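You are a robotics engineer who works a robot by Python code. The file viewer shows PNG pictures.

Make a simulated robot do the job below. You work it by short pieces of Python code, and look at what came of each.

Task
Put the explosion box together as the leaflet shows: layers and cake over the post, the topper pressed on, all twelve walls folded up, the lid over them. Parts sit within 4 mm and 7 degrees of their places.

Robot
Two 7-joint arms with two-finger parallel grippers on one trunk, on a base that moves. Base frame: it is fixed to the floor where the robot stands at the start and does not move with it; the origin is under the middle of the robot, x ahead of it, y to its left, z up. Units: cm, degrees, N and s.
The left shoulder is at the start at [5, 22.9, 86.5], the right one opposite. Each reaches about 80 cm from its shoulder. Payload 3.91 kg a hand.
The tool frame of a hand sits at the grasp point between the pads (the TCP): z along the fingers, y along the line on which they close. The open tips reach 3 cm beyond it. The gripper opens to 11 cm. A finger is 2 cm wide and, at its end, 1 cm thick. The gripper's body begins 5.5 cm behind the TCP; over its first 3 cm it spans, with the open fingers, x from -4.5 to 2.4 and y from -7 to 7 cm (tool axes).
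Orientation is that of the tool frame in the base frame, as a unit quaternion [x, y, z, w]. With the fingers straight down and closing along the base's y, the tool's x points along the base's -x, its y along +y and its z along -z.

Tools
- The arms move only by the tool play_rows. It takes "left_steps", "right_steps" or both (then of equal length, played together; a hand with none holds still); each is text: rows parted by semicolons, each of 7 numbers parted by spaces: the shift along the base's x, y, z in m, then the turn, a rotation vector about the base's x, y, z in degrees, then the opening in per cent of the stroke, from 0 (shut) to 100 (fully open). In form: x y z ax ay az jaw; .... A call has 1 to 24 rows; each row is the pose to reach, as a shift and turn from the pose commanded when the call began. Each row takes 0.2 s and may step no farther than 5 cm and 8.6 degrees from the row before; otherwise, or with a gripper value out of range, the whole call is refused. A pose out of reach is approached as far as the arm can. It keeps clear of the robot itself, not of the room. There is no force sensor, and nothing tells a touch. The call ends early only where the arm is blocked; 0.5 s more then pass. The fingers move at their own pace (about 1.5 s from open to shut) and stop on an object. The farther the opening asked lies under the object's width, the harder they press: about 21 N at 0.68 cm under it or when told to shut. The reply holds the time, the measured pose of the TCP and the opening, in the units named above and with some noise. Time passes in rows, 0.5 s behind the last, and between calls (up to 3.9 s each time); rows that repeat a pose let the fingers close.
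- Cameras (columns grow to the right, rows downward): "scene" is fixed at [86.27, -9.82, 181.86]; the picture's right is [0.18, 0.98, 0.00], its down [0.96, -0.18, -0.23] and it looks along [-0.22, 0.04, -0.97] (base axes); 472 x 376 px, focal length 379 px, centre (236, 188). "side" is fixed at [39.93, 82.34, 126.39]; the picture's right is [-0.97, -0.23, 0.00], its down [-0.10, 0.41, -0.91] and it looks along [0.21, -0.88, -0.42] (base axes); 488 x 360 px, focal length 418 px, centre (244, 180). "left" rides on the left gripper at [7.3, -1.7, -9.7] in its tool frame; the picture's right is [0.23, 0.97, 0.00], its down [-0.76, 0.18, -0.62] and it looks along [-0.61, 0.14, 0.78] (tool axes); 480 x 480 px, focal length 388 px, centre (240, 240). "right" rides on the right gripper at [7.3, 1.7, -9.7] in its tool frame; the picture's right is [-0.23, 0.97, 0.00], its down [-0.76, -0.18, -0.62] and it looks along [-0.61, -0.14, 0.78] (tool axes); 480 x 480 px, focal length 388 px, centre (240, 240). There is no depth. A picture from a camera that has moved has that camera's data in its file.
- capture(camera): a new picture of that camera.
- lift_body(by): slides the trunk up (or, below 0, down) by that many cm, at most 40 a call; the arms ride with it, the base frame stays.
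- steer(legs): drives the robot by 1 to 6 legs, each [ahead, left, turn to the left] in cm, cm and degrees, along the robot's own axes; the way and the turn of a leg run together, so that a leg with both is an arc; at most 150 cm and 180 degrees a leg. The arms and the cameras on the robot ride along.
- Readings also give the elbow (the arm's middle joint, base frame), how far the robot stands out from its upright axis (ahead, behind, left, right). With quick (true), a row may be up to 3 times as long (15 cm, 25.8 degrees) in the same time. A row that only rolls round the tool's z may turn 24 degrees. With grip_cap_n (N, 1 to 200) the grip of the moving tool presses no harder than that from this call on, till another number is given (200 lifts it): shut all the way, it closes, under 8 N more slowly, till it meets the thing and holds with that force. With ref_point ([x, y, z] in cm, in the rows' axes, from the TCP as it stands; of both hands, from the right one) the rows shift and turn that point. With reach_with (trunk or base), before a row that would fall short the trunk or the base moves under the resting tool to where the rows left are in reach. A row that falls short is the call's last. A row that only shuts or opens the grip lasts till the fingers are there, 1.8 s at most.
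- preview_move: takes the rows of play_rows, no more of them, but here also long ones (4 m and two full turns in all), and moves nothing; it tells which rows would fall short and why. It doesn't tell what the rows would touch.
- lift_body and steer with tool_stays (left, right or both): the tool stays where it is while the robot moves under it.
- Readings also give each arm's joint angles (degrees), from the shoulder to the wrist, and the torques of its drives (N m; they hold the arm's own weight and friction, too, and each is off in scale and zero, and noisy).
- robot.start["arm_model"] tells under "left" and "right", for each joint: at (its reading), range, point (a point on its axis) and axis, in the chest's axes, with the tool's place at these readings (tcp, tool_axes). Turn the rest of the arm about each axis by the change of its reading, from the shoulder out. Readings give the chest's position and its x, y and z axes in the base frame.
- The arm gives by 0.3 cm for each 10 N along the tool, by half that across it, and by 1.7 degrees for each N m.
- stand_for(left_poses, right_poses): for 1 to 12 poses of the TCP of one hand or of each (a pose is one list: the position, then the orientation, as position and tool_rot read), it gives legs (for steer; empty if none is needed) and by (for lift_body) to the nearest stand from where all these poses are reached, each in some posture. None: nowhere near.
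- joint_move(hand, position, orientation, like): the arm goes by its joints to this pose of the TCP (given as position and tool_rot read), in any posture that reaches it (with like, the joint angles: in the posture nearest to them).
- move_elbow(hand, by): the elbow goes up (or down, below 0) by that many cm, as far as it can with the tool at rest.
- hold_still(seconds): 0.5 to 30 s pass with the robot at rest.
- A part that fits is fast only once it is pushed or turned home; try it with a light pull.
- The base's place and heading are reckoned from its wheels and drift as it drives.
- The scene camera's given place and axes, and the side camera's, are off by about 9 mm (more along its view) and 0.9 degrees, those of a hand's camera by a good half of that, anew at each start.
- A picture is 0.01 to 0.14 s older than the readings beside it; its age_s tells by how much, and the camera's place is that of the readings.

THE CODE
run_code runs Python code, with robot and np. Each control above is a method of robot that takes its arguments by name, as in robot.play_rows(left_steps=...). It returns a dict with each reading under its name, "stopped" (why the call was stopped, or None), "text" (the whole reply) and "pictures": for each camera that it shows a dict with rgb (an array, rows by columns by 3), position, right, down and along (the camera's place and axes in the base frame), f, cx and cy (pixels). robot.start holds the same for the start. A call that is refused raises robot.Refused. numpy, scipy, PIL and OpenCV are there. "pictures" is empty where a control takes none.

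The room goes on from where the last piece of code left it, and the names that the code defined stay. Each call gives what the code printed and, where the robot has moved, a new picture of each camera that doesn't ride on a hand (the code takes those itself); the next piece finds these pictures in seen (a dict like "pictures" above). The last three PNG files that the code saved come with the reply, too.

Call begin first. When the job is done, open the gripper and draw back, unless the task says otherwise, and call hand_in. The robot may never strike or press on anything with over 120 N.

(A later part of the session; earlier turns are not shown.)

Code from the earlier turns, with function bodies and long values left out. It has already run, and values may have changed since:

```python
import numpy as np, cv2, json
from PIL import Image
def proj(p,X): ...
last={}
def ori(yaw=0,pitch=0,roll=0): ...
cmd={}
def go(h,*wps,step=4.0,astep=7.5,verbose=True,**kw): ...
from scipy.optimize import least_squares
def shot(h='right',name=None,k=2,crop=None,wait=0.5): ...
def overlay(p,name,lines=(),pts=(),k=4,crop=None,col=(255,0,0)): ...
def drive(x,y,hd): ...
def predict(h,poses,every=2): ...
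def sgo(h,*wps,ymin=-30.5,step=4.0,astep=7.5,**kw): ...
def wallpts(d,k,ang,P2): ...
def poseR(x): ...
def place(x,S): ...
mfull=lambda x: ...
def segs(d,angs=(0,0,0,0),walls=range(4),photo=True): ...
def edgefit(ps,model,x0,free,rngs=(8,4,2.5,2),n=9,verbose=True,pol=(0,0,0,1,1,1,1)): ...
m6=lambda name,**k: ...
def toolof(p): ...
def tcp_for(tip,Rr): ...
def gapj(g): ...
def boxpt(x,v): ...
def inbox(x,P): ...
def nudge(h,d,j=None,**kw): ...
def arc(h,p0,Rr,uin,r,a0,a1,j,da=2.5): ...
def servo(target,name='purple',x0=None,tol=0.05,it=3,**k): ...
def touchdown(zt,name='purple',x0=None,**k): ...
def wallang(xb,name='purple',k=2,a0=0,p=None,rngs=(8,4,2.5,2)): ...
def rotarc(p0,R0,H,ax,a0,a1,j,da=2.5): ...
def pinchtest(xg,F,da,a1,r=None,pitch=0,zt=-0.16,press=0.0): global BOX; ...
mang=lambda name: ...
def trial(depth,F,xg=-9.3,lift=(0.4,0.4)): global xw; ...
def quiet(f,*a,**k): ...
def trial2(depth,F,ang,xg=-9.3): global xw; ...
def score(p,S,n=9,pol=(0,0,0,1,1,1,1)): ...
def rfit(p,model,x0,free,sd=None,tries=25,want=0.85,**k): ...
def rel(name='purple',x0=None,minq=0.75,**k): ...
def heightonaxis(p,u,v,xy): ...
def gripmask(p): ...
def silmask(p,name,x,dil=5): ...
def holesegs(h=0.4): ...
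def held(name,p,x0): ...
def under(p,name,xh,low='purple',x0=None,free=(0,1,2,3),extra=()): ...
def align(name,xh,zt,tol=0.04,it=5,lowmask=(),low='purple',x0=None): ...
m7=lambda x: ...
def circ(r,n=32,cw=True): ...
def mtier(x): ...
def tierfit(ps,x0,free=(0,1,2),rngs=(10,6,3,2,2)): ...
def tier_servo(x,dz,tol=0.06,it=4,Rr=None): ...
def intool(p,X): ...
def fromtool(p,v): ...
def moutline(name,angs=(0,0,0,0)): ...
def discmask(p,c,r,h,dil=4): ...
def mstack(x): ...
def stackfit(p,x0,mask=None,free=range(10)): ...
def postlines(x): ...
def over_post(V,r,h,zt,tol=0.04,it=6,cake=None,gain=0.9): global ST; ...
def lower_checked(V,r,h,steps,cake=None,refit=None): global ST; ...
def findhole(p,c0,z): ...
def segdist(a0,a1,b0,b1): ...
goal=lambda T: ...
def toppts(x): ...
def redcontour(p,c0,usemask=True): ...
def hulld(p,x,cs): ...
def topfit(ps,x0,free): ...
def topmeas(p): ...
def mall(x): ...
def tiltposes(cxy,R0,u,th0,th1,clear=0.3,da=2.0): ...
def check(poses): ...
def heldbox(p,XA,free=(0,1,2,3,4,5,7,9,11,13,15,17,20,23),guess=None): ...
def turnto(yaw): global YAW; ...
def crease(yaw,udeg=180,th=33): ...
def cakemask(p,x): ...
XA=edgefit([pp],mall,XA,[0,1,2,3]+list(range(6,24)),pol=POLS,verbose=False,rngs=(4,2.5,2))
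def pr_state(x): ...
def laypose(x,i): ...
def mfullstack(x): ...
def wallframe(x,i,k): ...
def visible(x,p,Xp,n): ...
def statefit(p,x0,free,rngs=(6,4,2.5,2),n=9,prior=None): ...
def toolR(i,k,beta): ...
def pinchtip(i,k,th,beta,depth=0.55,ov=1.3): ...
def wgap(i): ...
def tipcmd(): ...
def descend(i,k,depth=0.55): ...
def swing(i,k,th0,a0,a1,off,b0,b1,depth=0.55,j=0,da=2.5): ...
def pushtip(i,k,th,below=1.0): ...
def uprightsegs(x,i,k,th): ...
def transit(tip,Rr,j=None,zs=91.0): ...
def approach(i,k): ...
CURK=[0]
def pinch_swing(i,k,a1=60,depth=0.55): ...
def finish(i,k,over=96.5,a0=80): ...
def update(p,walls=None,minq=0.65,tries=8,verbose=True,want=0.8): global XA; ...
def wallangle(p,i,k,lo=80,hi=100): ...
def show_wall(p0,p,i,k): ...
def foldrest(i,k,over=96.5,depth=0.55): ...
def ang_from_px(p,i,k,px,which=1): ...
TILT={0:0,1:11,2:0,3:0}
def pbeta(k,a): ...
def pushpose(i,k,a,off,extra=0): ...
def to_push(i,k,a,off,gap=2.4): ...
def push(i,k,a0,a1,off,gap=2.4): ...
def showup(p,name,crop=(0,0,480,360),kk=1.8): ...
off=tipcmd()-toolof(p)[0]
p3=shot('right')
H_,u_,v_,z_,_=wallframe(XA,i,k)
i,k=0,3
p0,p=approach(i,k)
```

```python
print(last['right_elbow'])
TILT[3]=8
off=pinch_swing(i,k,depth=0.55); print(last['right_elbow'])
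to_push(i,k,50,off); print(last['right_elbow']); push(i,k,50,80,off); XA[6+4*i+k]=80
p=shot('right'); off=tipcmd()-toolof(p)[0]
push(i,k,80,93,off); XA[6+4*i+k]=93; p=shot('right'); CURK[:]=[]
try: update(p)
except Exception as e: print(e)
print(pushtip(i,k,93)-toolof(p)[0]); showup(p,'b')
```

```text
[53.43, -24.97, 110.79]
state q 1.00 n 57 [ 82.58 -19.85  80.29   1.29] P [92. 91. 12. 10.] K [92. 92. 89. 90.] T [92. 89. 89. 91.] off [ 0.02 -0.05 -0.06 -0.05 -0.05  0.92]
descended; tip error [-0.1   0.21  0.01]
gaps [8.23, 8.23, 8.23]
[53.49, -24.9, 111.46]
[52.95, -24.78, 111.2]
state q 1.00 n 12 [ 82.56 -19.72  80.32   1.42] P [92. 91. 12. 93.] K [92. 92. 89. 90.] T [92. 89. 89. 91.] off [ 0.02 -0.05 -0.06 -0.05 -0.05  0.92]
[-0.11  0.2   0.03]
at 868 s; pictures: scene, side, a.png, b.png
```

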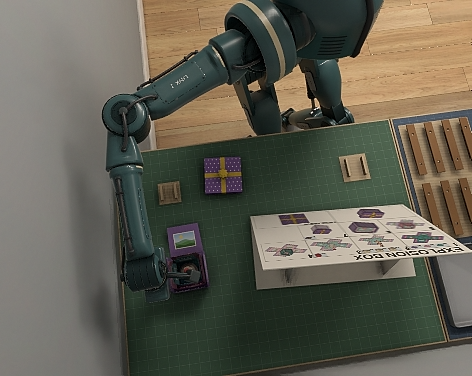

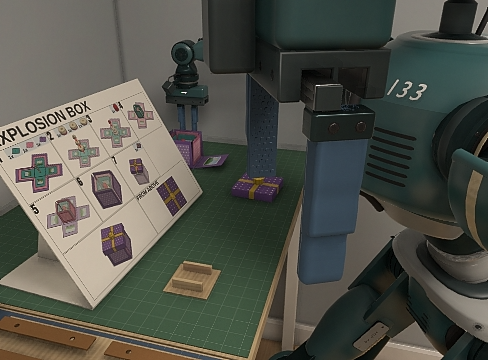

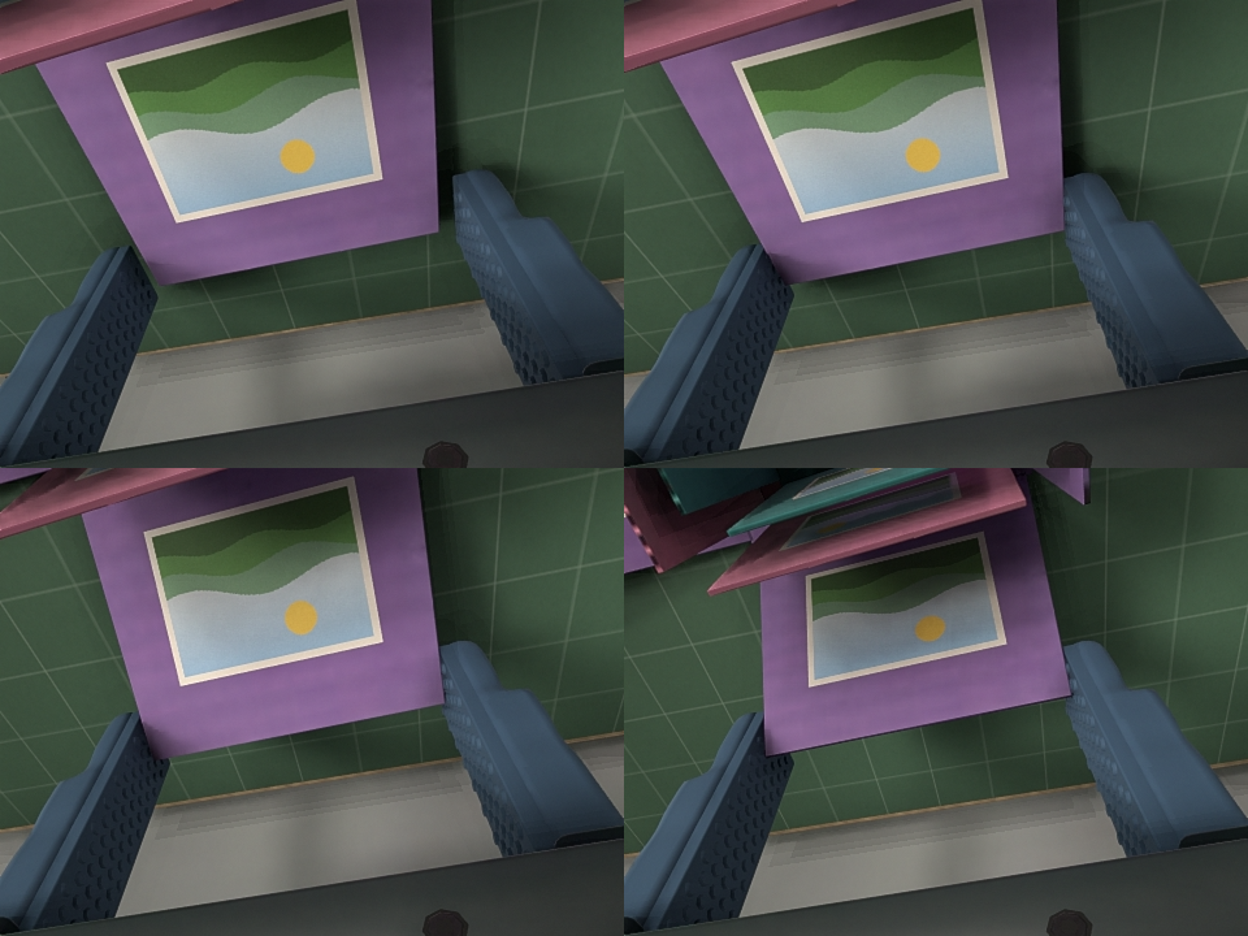

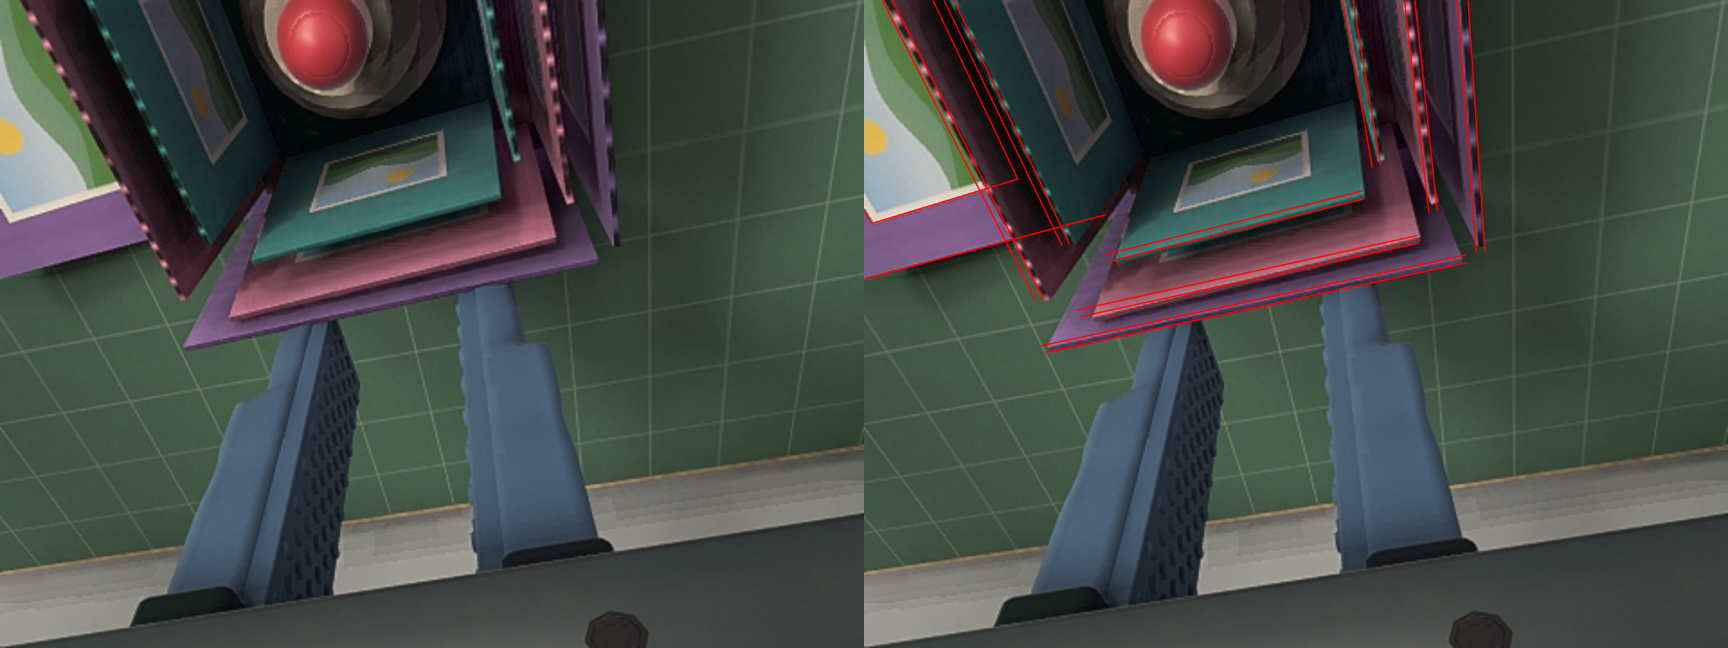

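```python
H_,u_,v_,z_,_=wallframe(XA,i,k)
go('right',(cmd['right'][0]-u_*0.55,None),step=0.3,verbose=False); XA[6+4*i+k]=97; p3=shot('right'); update(p3); showup(p3,'a')
nudge('right',u_*1.4); nudge('right',[0,0,3.0]); nudge('right',-u_*4.5,j=gapj(9)); XA[6+4*i+k]=91.5
p=shot('right'); CURK[:]=[2]; update(p); showup(p,'b',crop=(60,0,420,270),kk=2.4)
```

```text
state q 1.00 n 13 [ 82.55 -19.66  80.31   1.6 ] P [92. 91. 12. 97.] K [92. 92. 89. 90.] T [92. 89. 89. 91.] off [ 0.02 -0.05 -0.06 -0.05 -0.05  0.92]
state q 1.00 n 46 [ 82.56 -19.68  80.18   1.55] P [92. 91. 12. 92.] K [92. 92. 89. 90.] T [92. 89. 89. 91.] off [ 0.02 -0.05 -0.06 -0.05 -0.05  0.92]
at 872 s; pictures: scene, side, a.png, b.png
```

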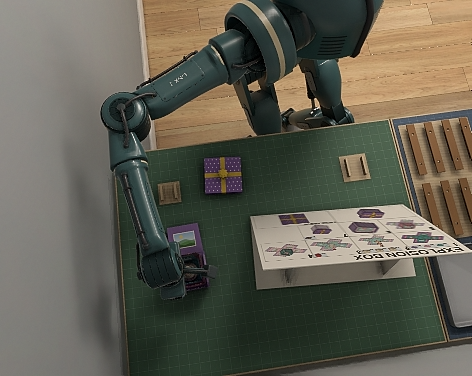

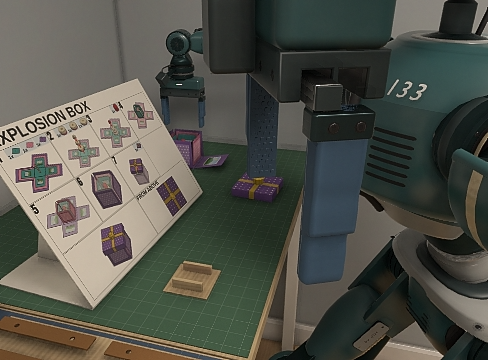

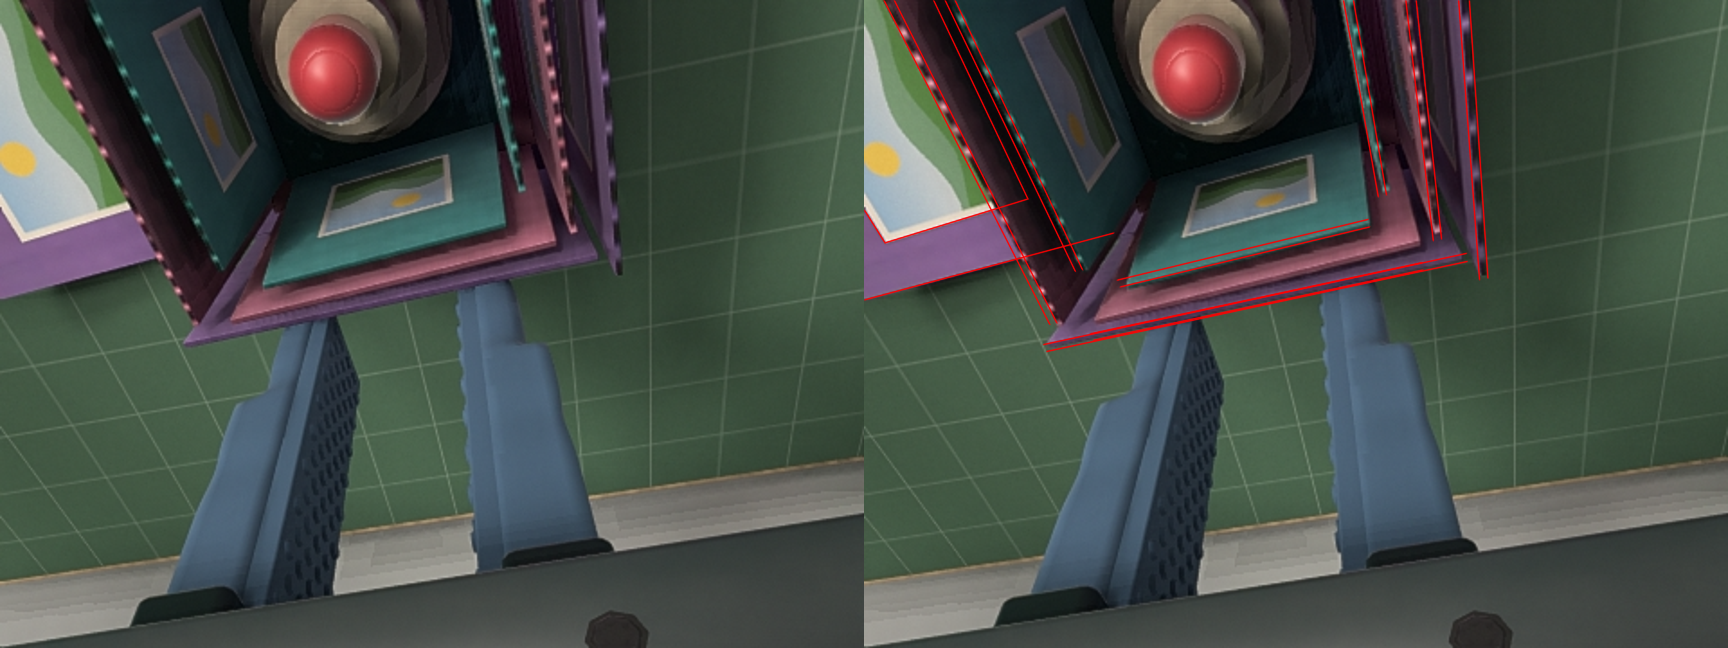

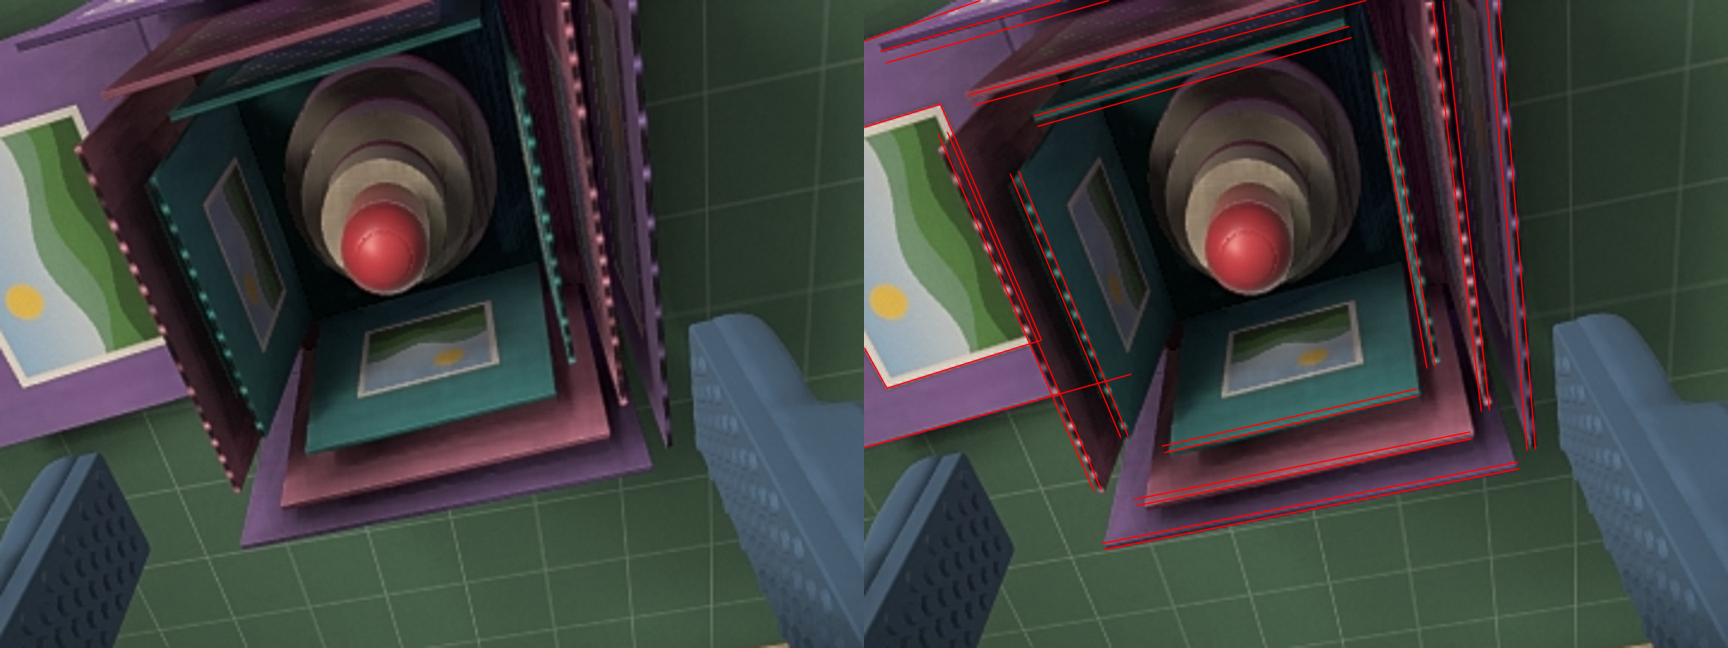

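```python
XA[18]=0.1; XA[21]=0.0
i,k=0,2; CURK[:]=[k]; p0,p=approach(i,k); show_wall(p0,p,i,k)
```

```text
right at [ 71.78 -19.92  91.54] err [-0.1   0.04  0.06] [-0.24 -0.21  0.07] gap 9.13 q [40.9, 112.8, -58.6, 100.9, 106.2, -79.3, 14.5]
state q 1.00 n 63 [ 82.55 -19.62  80.36   1.49] P [92. 91. 12. 92.] K [92. 92. 89. 90.] T [92. 89. 89. 91.] off [ 0.1  -0.05 -0.06  0.   -0.05  0.92]
right at [ 71.63 -19.96  86.43] err [ 0.04 -0.06  0.11] [ 0.13  0.25 -0.23] gap 9.13 q [37.5, 106.7, -61.8, 96.7, 104.9, -77.7, 14.5]
state q 1.00 n 63 [ 82.57 -19.65  80.2    1.45] P [92. 91. 12. 92.] K [92. 92. 89. 90.] T [92. 89. 89. 91.] off [ 0.1  -0.05 -0.06  0.   -0.05  0.92]
at 879 s; pictures: scene, side, c.png
```

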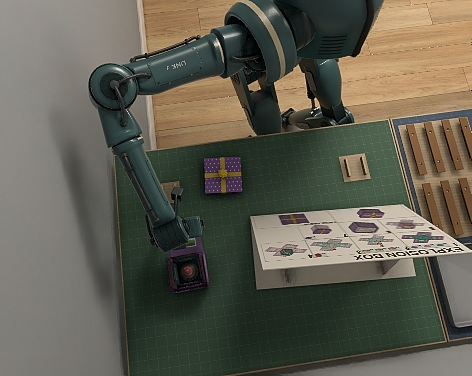

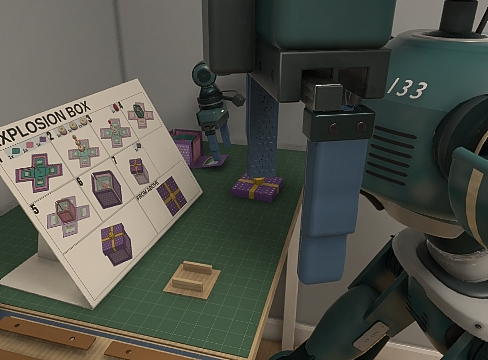

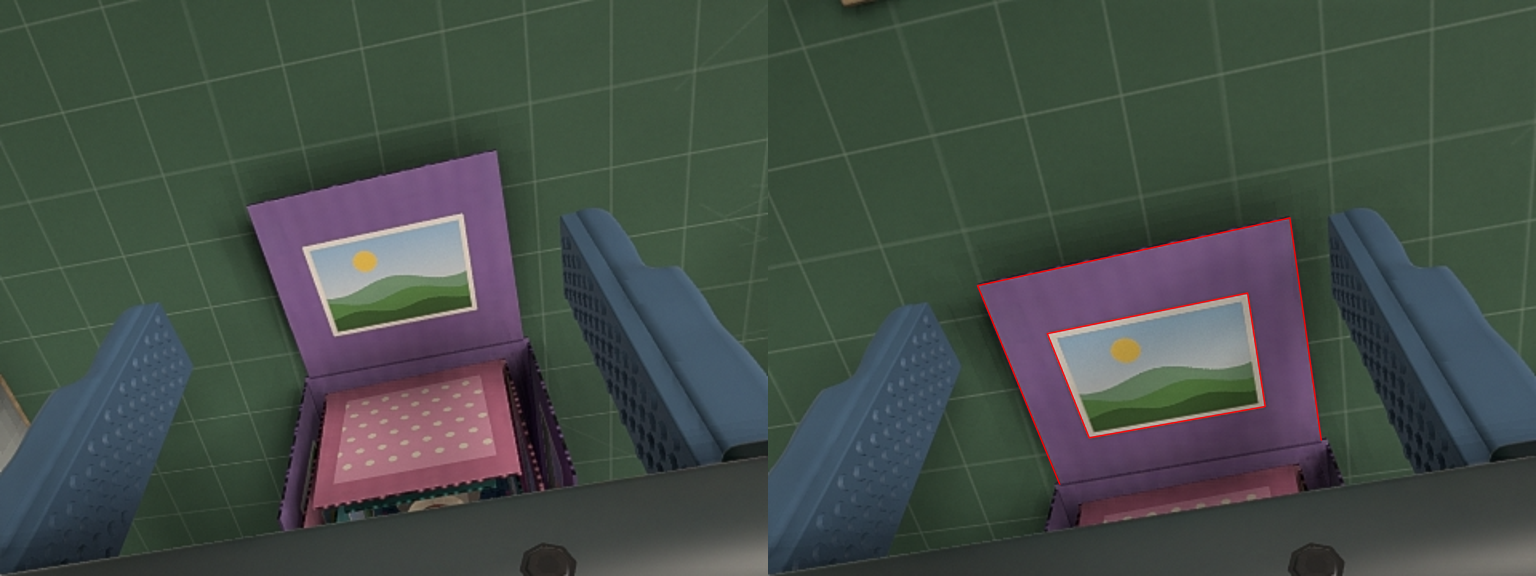

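```python
print(last['right_elbow'])
assert last['right_elbow'][1]>-30
off=pinch_swing(i,k,depth=0.55); print(last['right_elbow'])
to_push(i,k,50,off); print(last['right_elbow']); push(i,k,50,80,off); XA[6+4*i+k]=80
p=shot('right'); off=tipcmd()-toolof(p)[0]
push(i,k,80,90,off); XA[6+4*i+k]=90; p=shot('right'); CURK[:]=[]
print(pushtip(i,k,90)-toolof(p)[0])
L=np.concatenate([uprightsegs(XA,0,k_,XA[6+k_]) for k_ in range(4)]+[[[boxpt_ for boxpt_ in (place(XA[:6],[-4.65,4.38,0]),place(XA[:6],[-4.65,-4.38,0]))]]])
a=overlay(p,None,[],k=1.8,crop=(0,0,480,400)); b=overlay(p,None,L,k=1.8,crop=(0,0,480,400)); Image.fromarray(np.hstack([a,b])).save('b.png')
```

```text
[48.48, -26.04, 116.71]
state q 1.00 n 63 [ 82.62 -19.62  80.18   1.56] P [92. 91. 12. 92.] K [92. 92. 89. 90.] T [92. 89. 89. 91.] off [ 0.1  -0.05 -0.06  0.   -0.05  0.92]
state q 1.00 n 63 [ 82.64 -19.54  80.29   1.51] P [92. 91. 12. 92.] K [92. 92. 89. 90.] T [92. 89. 89. 91.] off [ 0.1  -0.05 -0.06  0.   -0.05  0.92]
descended; tip error [0.06 0.11 0.17]
gaps [8.24, 8.24, 8.24]
[46.4, -26.14, 118.54]
[45.26, -26.23, 119.02]
[-0.04  0.12 -0.01]
at 897 s; pictures: scene, side, a.png, b.png
```

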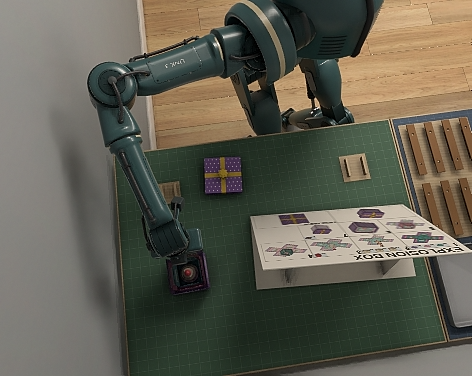

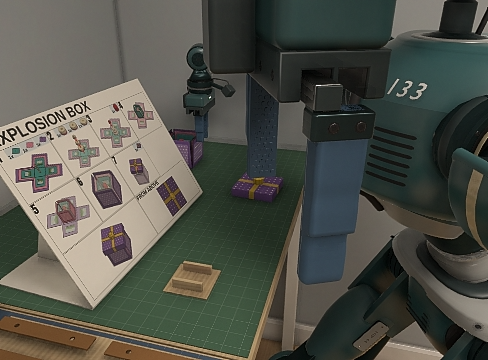

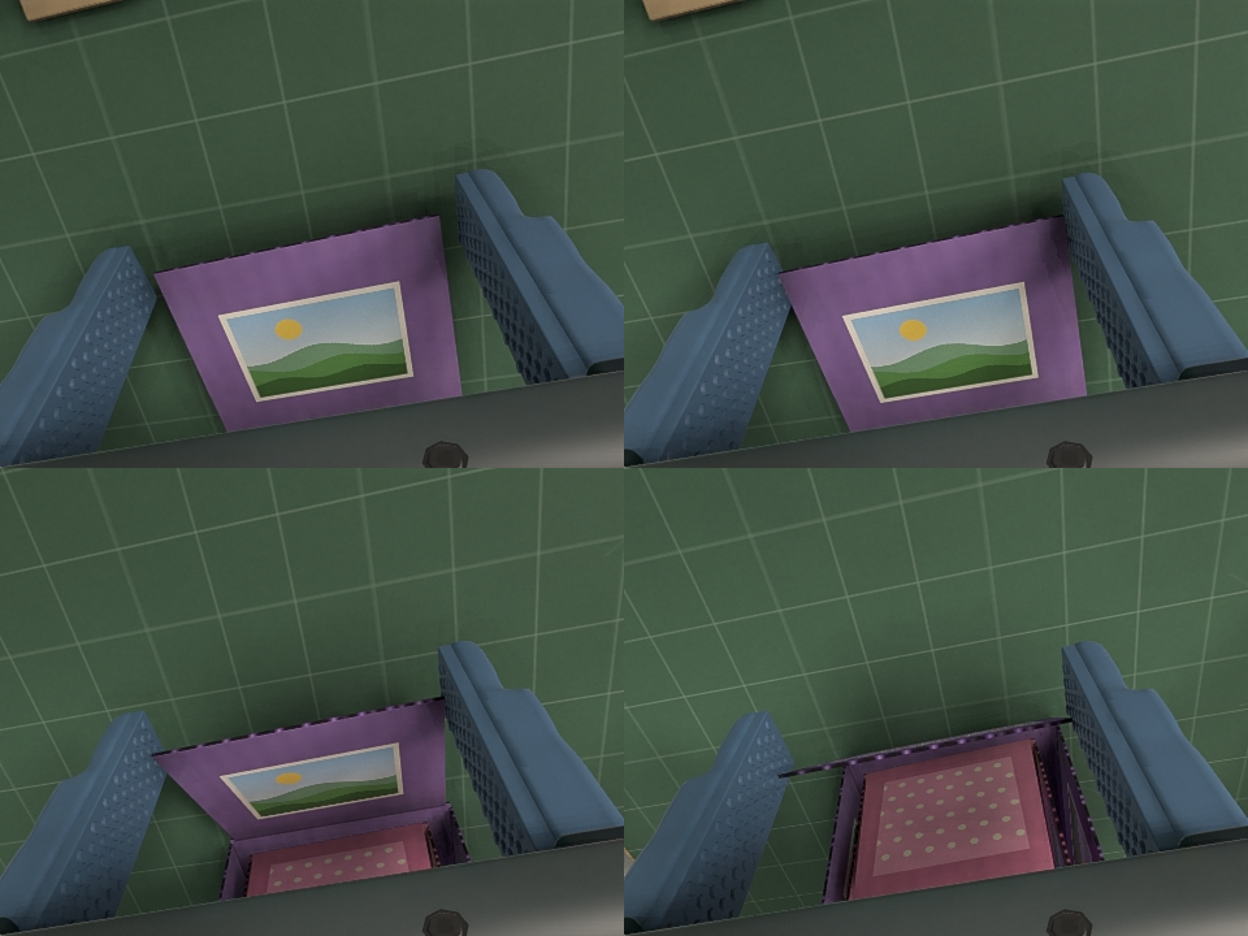

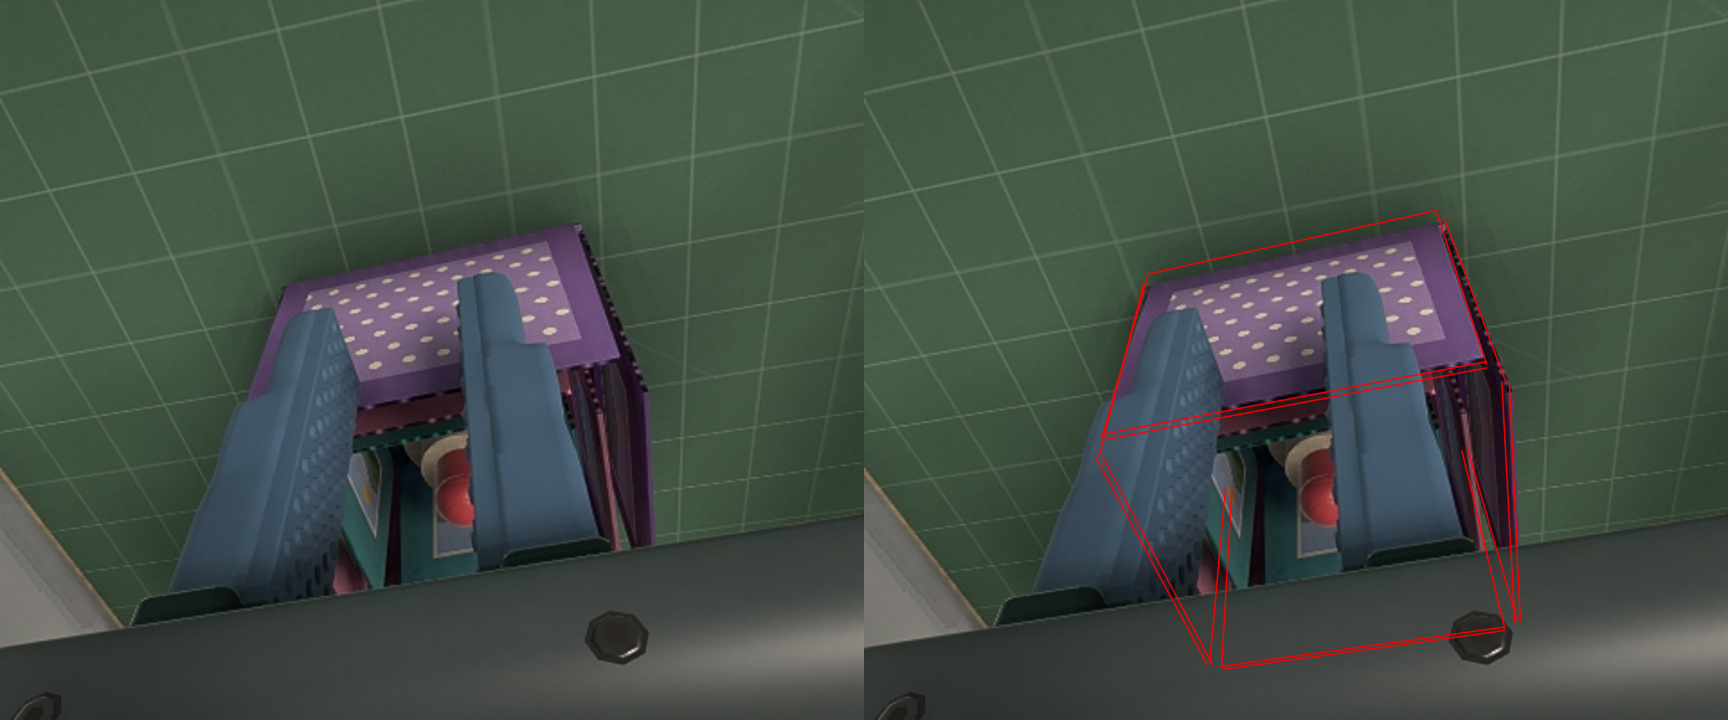

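```python
H_,u_,v_,z_,_=wallframe(XA,i,k); XA[0]+=0.15
go('right',(cmd['right'][0]-u_*1.15,None),step=0.3,verbose=False); XA[6+4*i+k]=97; p3=shot('right'); showup(p3,'a')
nudge('right',u_*1.4); nudge('right',[0,0,4.0]); nudge('right',-u_*4.5,j=gapj(10.5)); XA[6+4*i+k]=91.5
p=shot('right'); showup(p,'b',crop=(80,20,420,320),kk=2.5)
```

```text
at 902 s; pictures: scene, side, a.png, b.png
```

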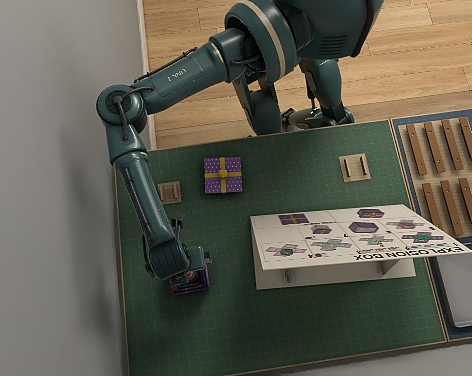

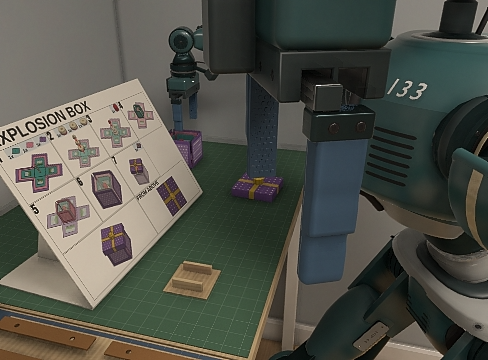

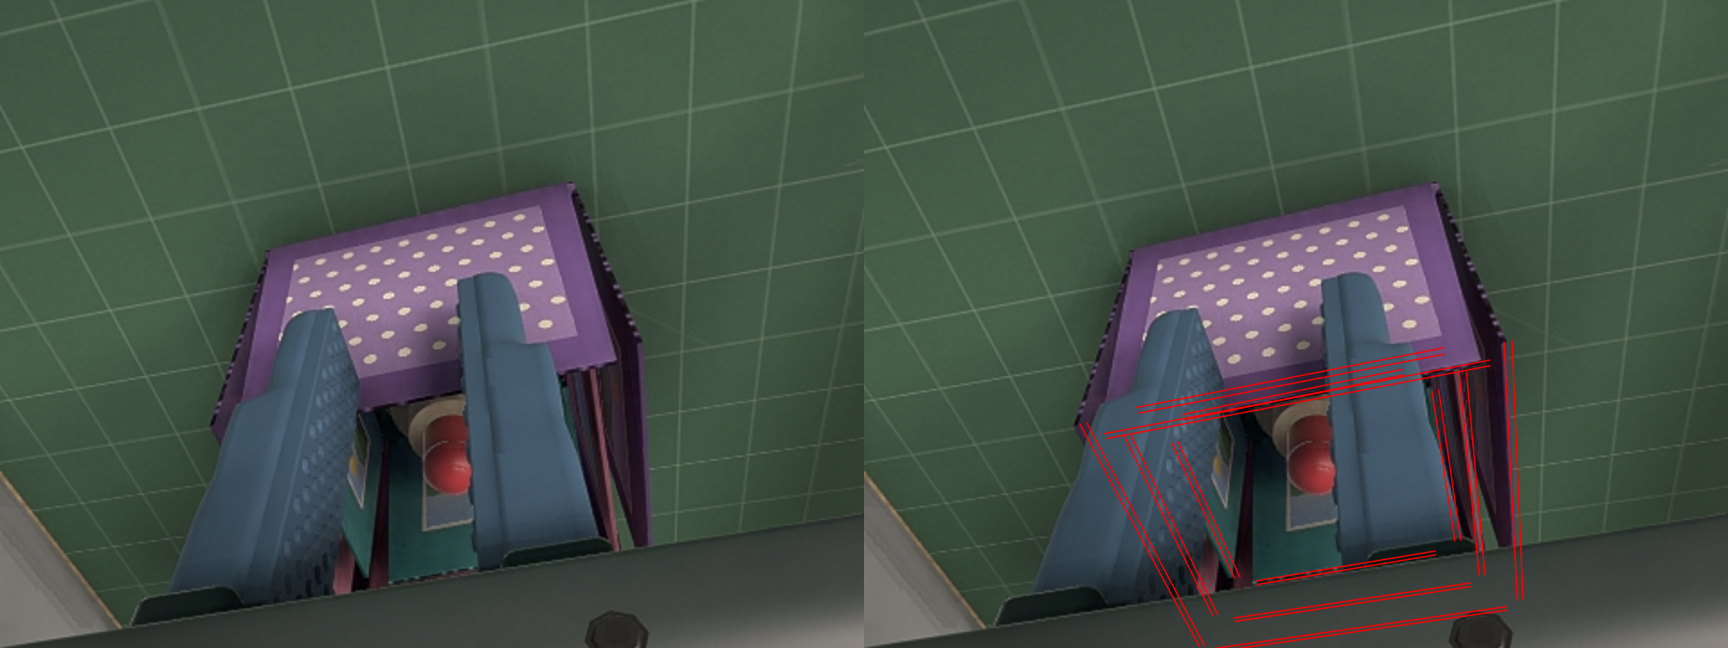

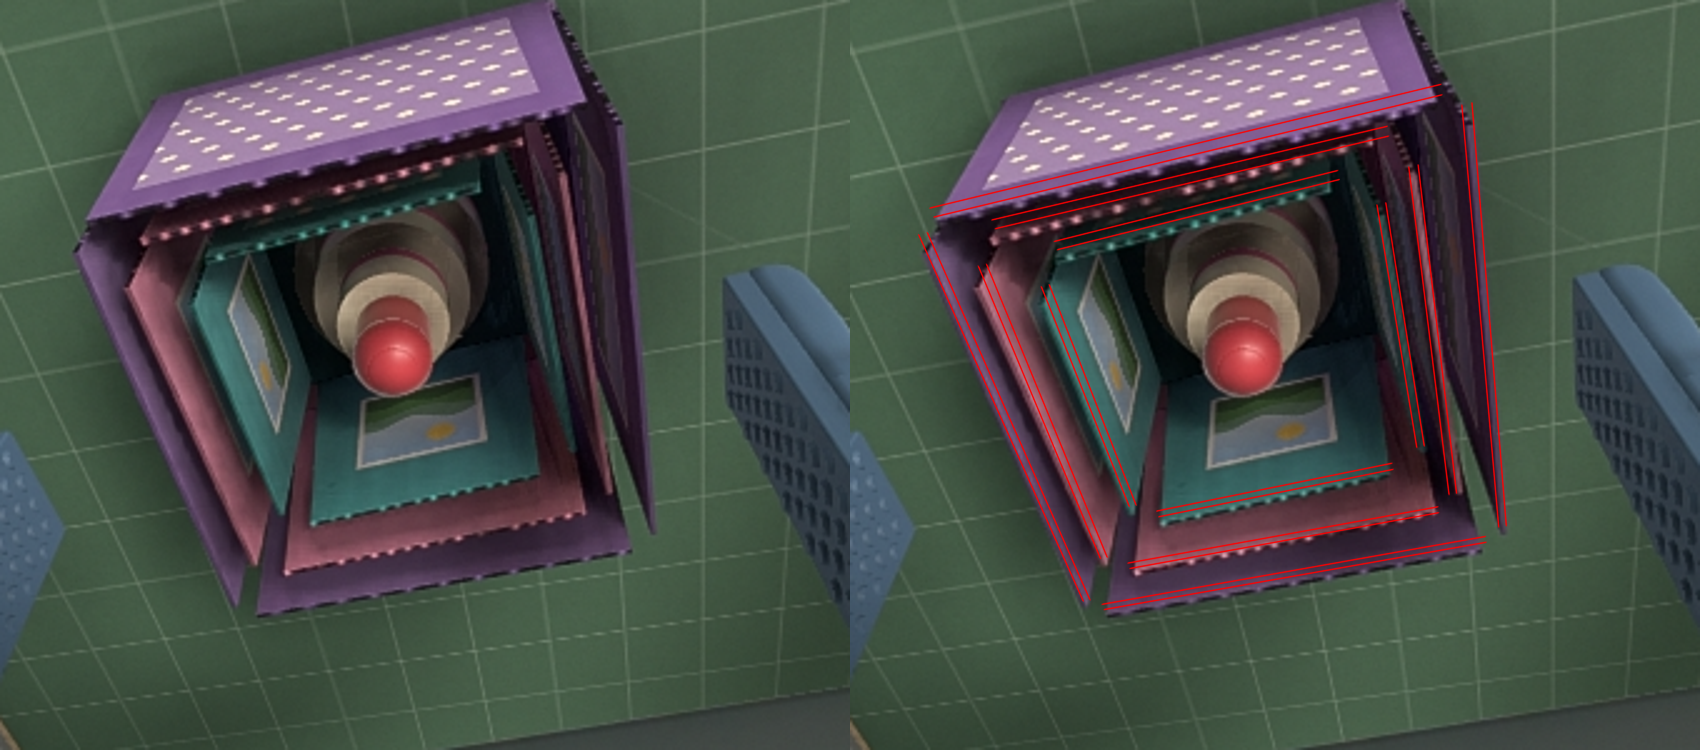

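```python
C={(0,2):[(87,222),(586,105)],(0,1):[(620,122),(654,533)],(0,0):[(630,551),(258,614)],(0,3):[(77,250),(237,605)],
   (1,2):[(144,242),(524,141)],(1,1):[(563,172),(610,492)],(1,0):[(584,513),(287,573)],(1,3):[(129,289),(256,565)],
   (2,2):[(208,259),(480,190)],(2,1):[(530,215),(573,450)],(2,0):[(539,477),(314,524)],(2,3):[(196,307),(283,513)]}
def cornerfit(p,C,crop,kk,x0,free):
    obs={ik_:np.array(v)/kk+crop for ik_,v in C.items()}
    def f(y):
        x=x0.copy(); x[free]=y; r=[]
        for (i_,k_),o in obs.items():
            uv=proj(p,uprightsegs(x,i_,k_,x[6+4*i_+k_])[:2].mean(0))
            if np.linalg.norm(uv-o)>np.linalg.norm(uv[::-1]-o): uv=uv[::-1]
            r.append((uv-o).ravel())
        return np.r_[np.concatenate(r),(y-x0[free])*0.02]
    o=least_squares(f,x0[free]); x=x0.copy(); x[free]=o.x; return x,np.sqrt(np.mean(o.fun**2))
x,rms=cornerfit(p,C,(80,20),2.5,XA,[0,1,2,3]+list(range(6,24))); print(rms); print(x[:4],'\nP',x[6:10],'\nK',x[10:14],'\nT',x[14:18],'\n',x[18:])
XS=XA.copy(); XA=x; showup(p,'b',crop=(80,0,380,300),kk=2.8); P12=p
```

```text
0.4046221312328773
[ 83.18 -19.62  79.95   1.4 ] 
P [90.62 89.8  90.65 90.81] 
K [91.03 89.72 88.73 89.49] 
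T [90.77 88.05 88.49 90.01] 
 [ 0.07 -0.08  1.7   0.01 -0.07  2.  ]
at 902 s; pictures: b.png
```

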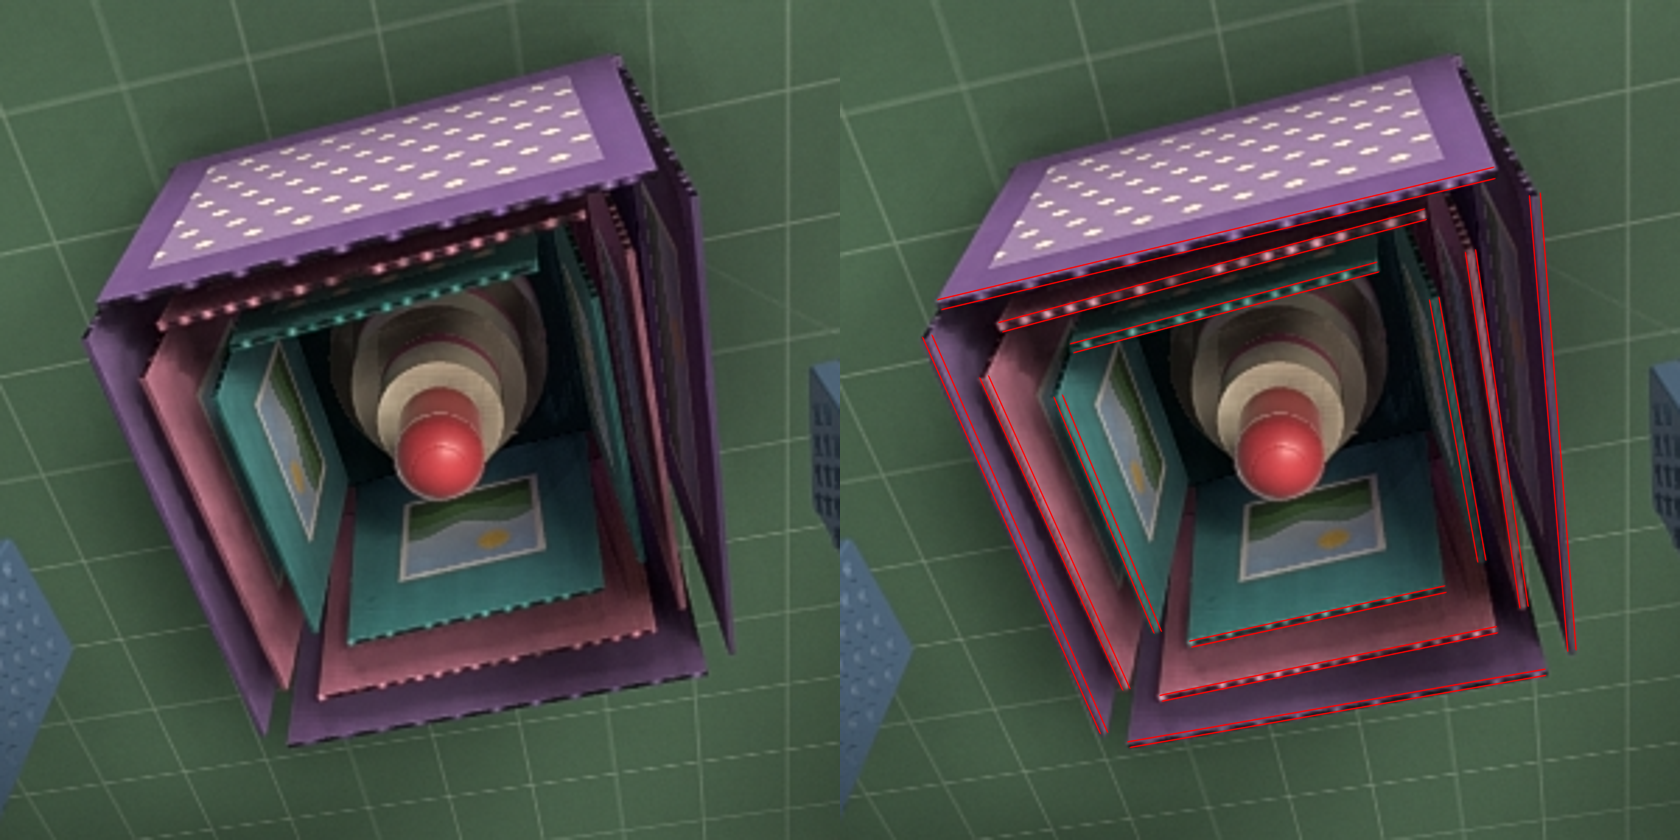

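```python
print(last['robot x, y, heading'], cmd['right'][0])
go('right',([80,-19,98],ori(0,0),gapj(6)),step=3)
drive(7,22,25.5)
print(last['right_elbow'], last['right_joint angles'])
```

```text
[24.31, 21.52, 25.6] [ 81.19 -19.71  94.01]
right at [ 80.07 -19.12  97.92] err [ 0.07 -0.12 -0.08] [-0.23 -0.23  0.11] gap 5.98 q [42.2, 99.9, -38.6, 87.2, 96.8, -94.2, 16.7]
base [7.32, 21.45, 25.7] dt 1.7 R [62.84, -18.57, 97.9] elbow [33.5, -25.27, 114.33] L [24.72, 61.33, 116.09] [37.7, 29.5, 55.8, 66.4]
[33.5, -25.27, 114.33] [42.2, 99.7, -38.4, 87.1, 96.7, -94.4, 16.7]
at 904 s; pictures: scene, side
```

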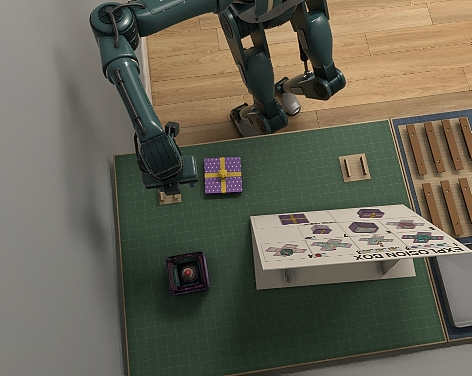

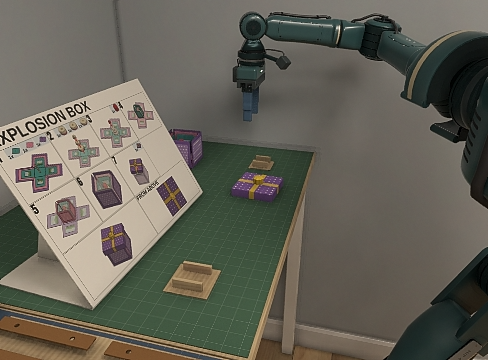

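```python
sgo('right',([60,-10,96],ori(-6,0),gapj(8)),([58.5,-8,94],ori(-6,0)),step=3)
pL1=shot('right','a',2.2)
sgo('right',([54,-8,91.5],ori(-6,0)),step=3)
pL2=shot('right','b',2.2)
```

```text
right at [58.71 -7.95 94.08] err [0.21 0.05 0.08] [-0.11  0.12 -0.07] gap 7.99 q [40.2, 98.6, -40.3, 108.6, 96.3, -88.2, 44.7]
   elbow [33.82, -25.36, 114.17] pred [ 33.81 -25.12 114.14]
right at [53.95 -8.   91.5 ] err [-0.05  0.    0.  ] [-0.23  0.01 -0.3 ] gap 7.99 q [39.2, 108.3, -49.2, 119.3, 98.3, -76.0, 47.3]
   elbow [30.55, -25.69, 117.71] pred [ 30.66 -25.67 117.34]
at 909 s; pictures: scene, side, a.png, b.png
```

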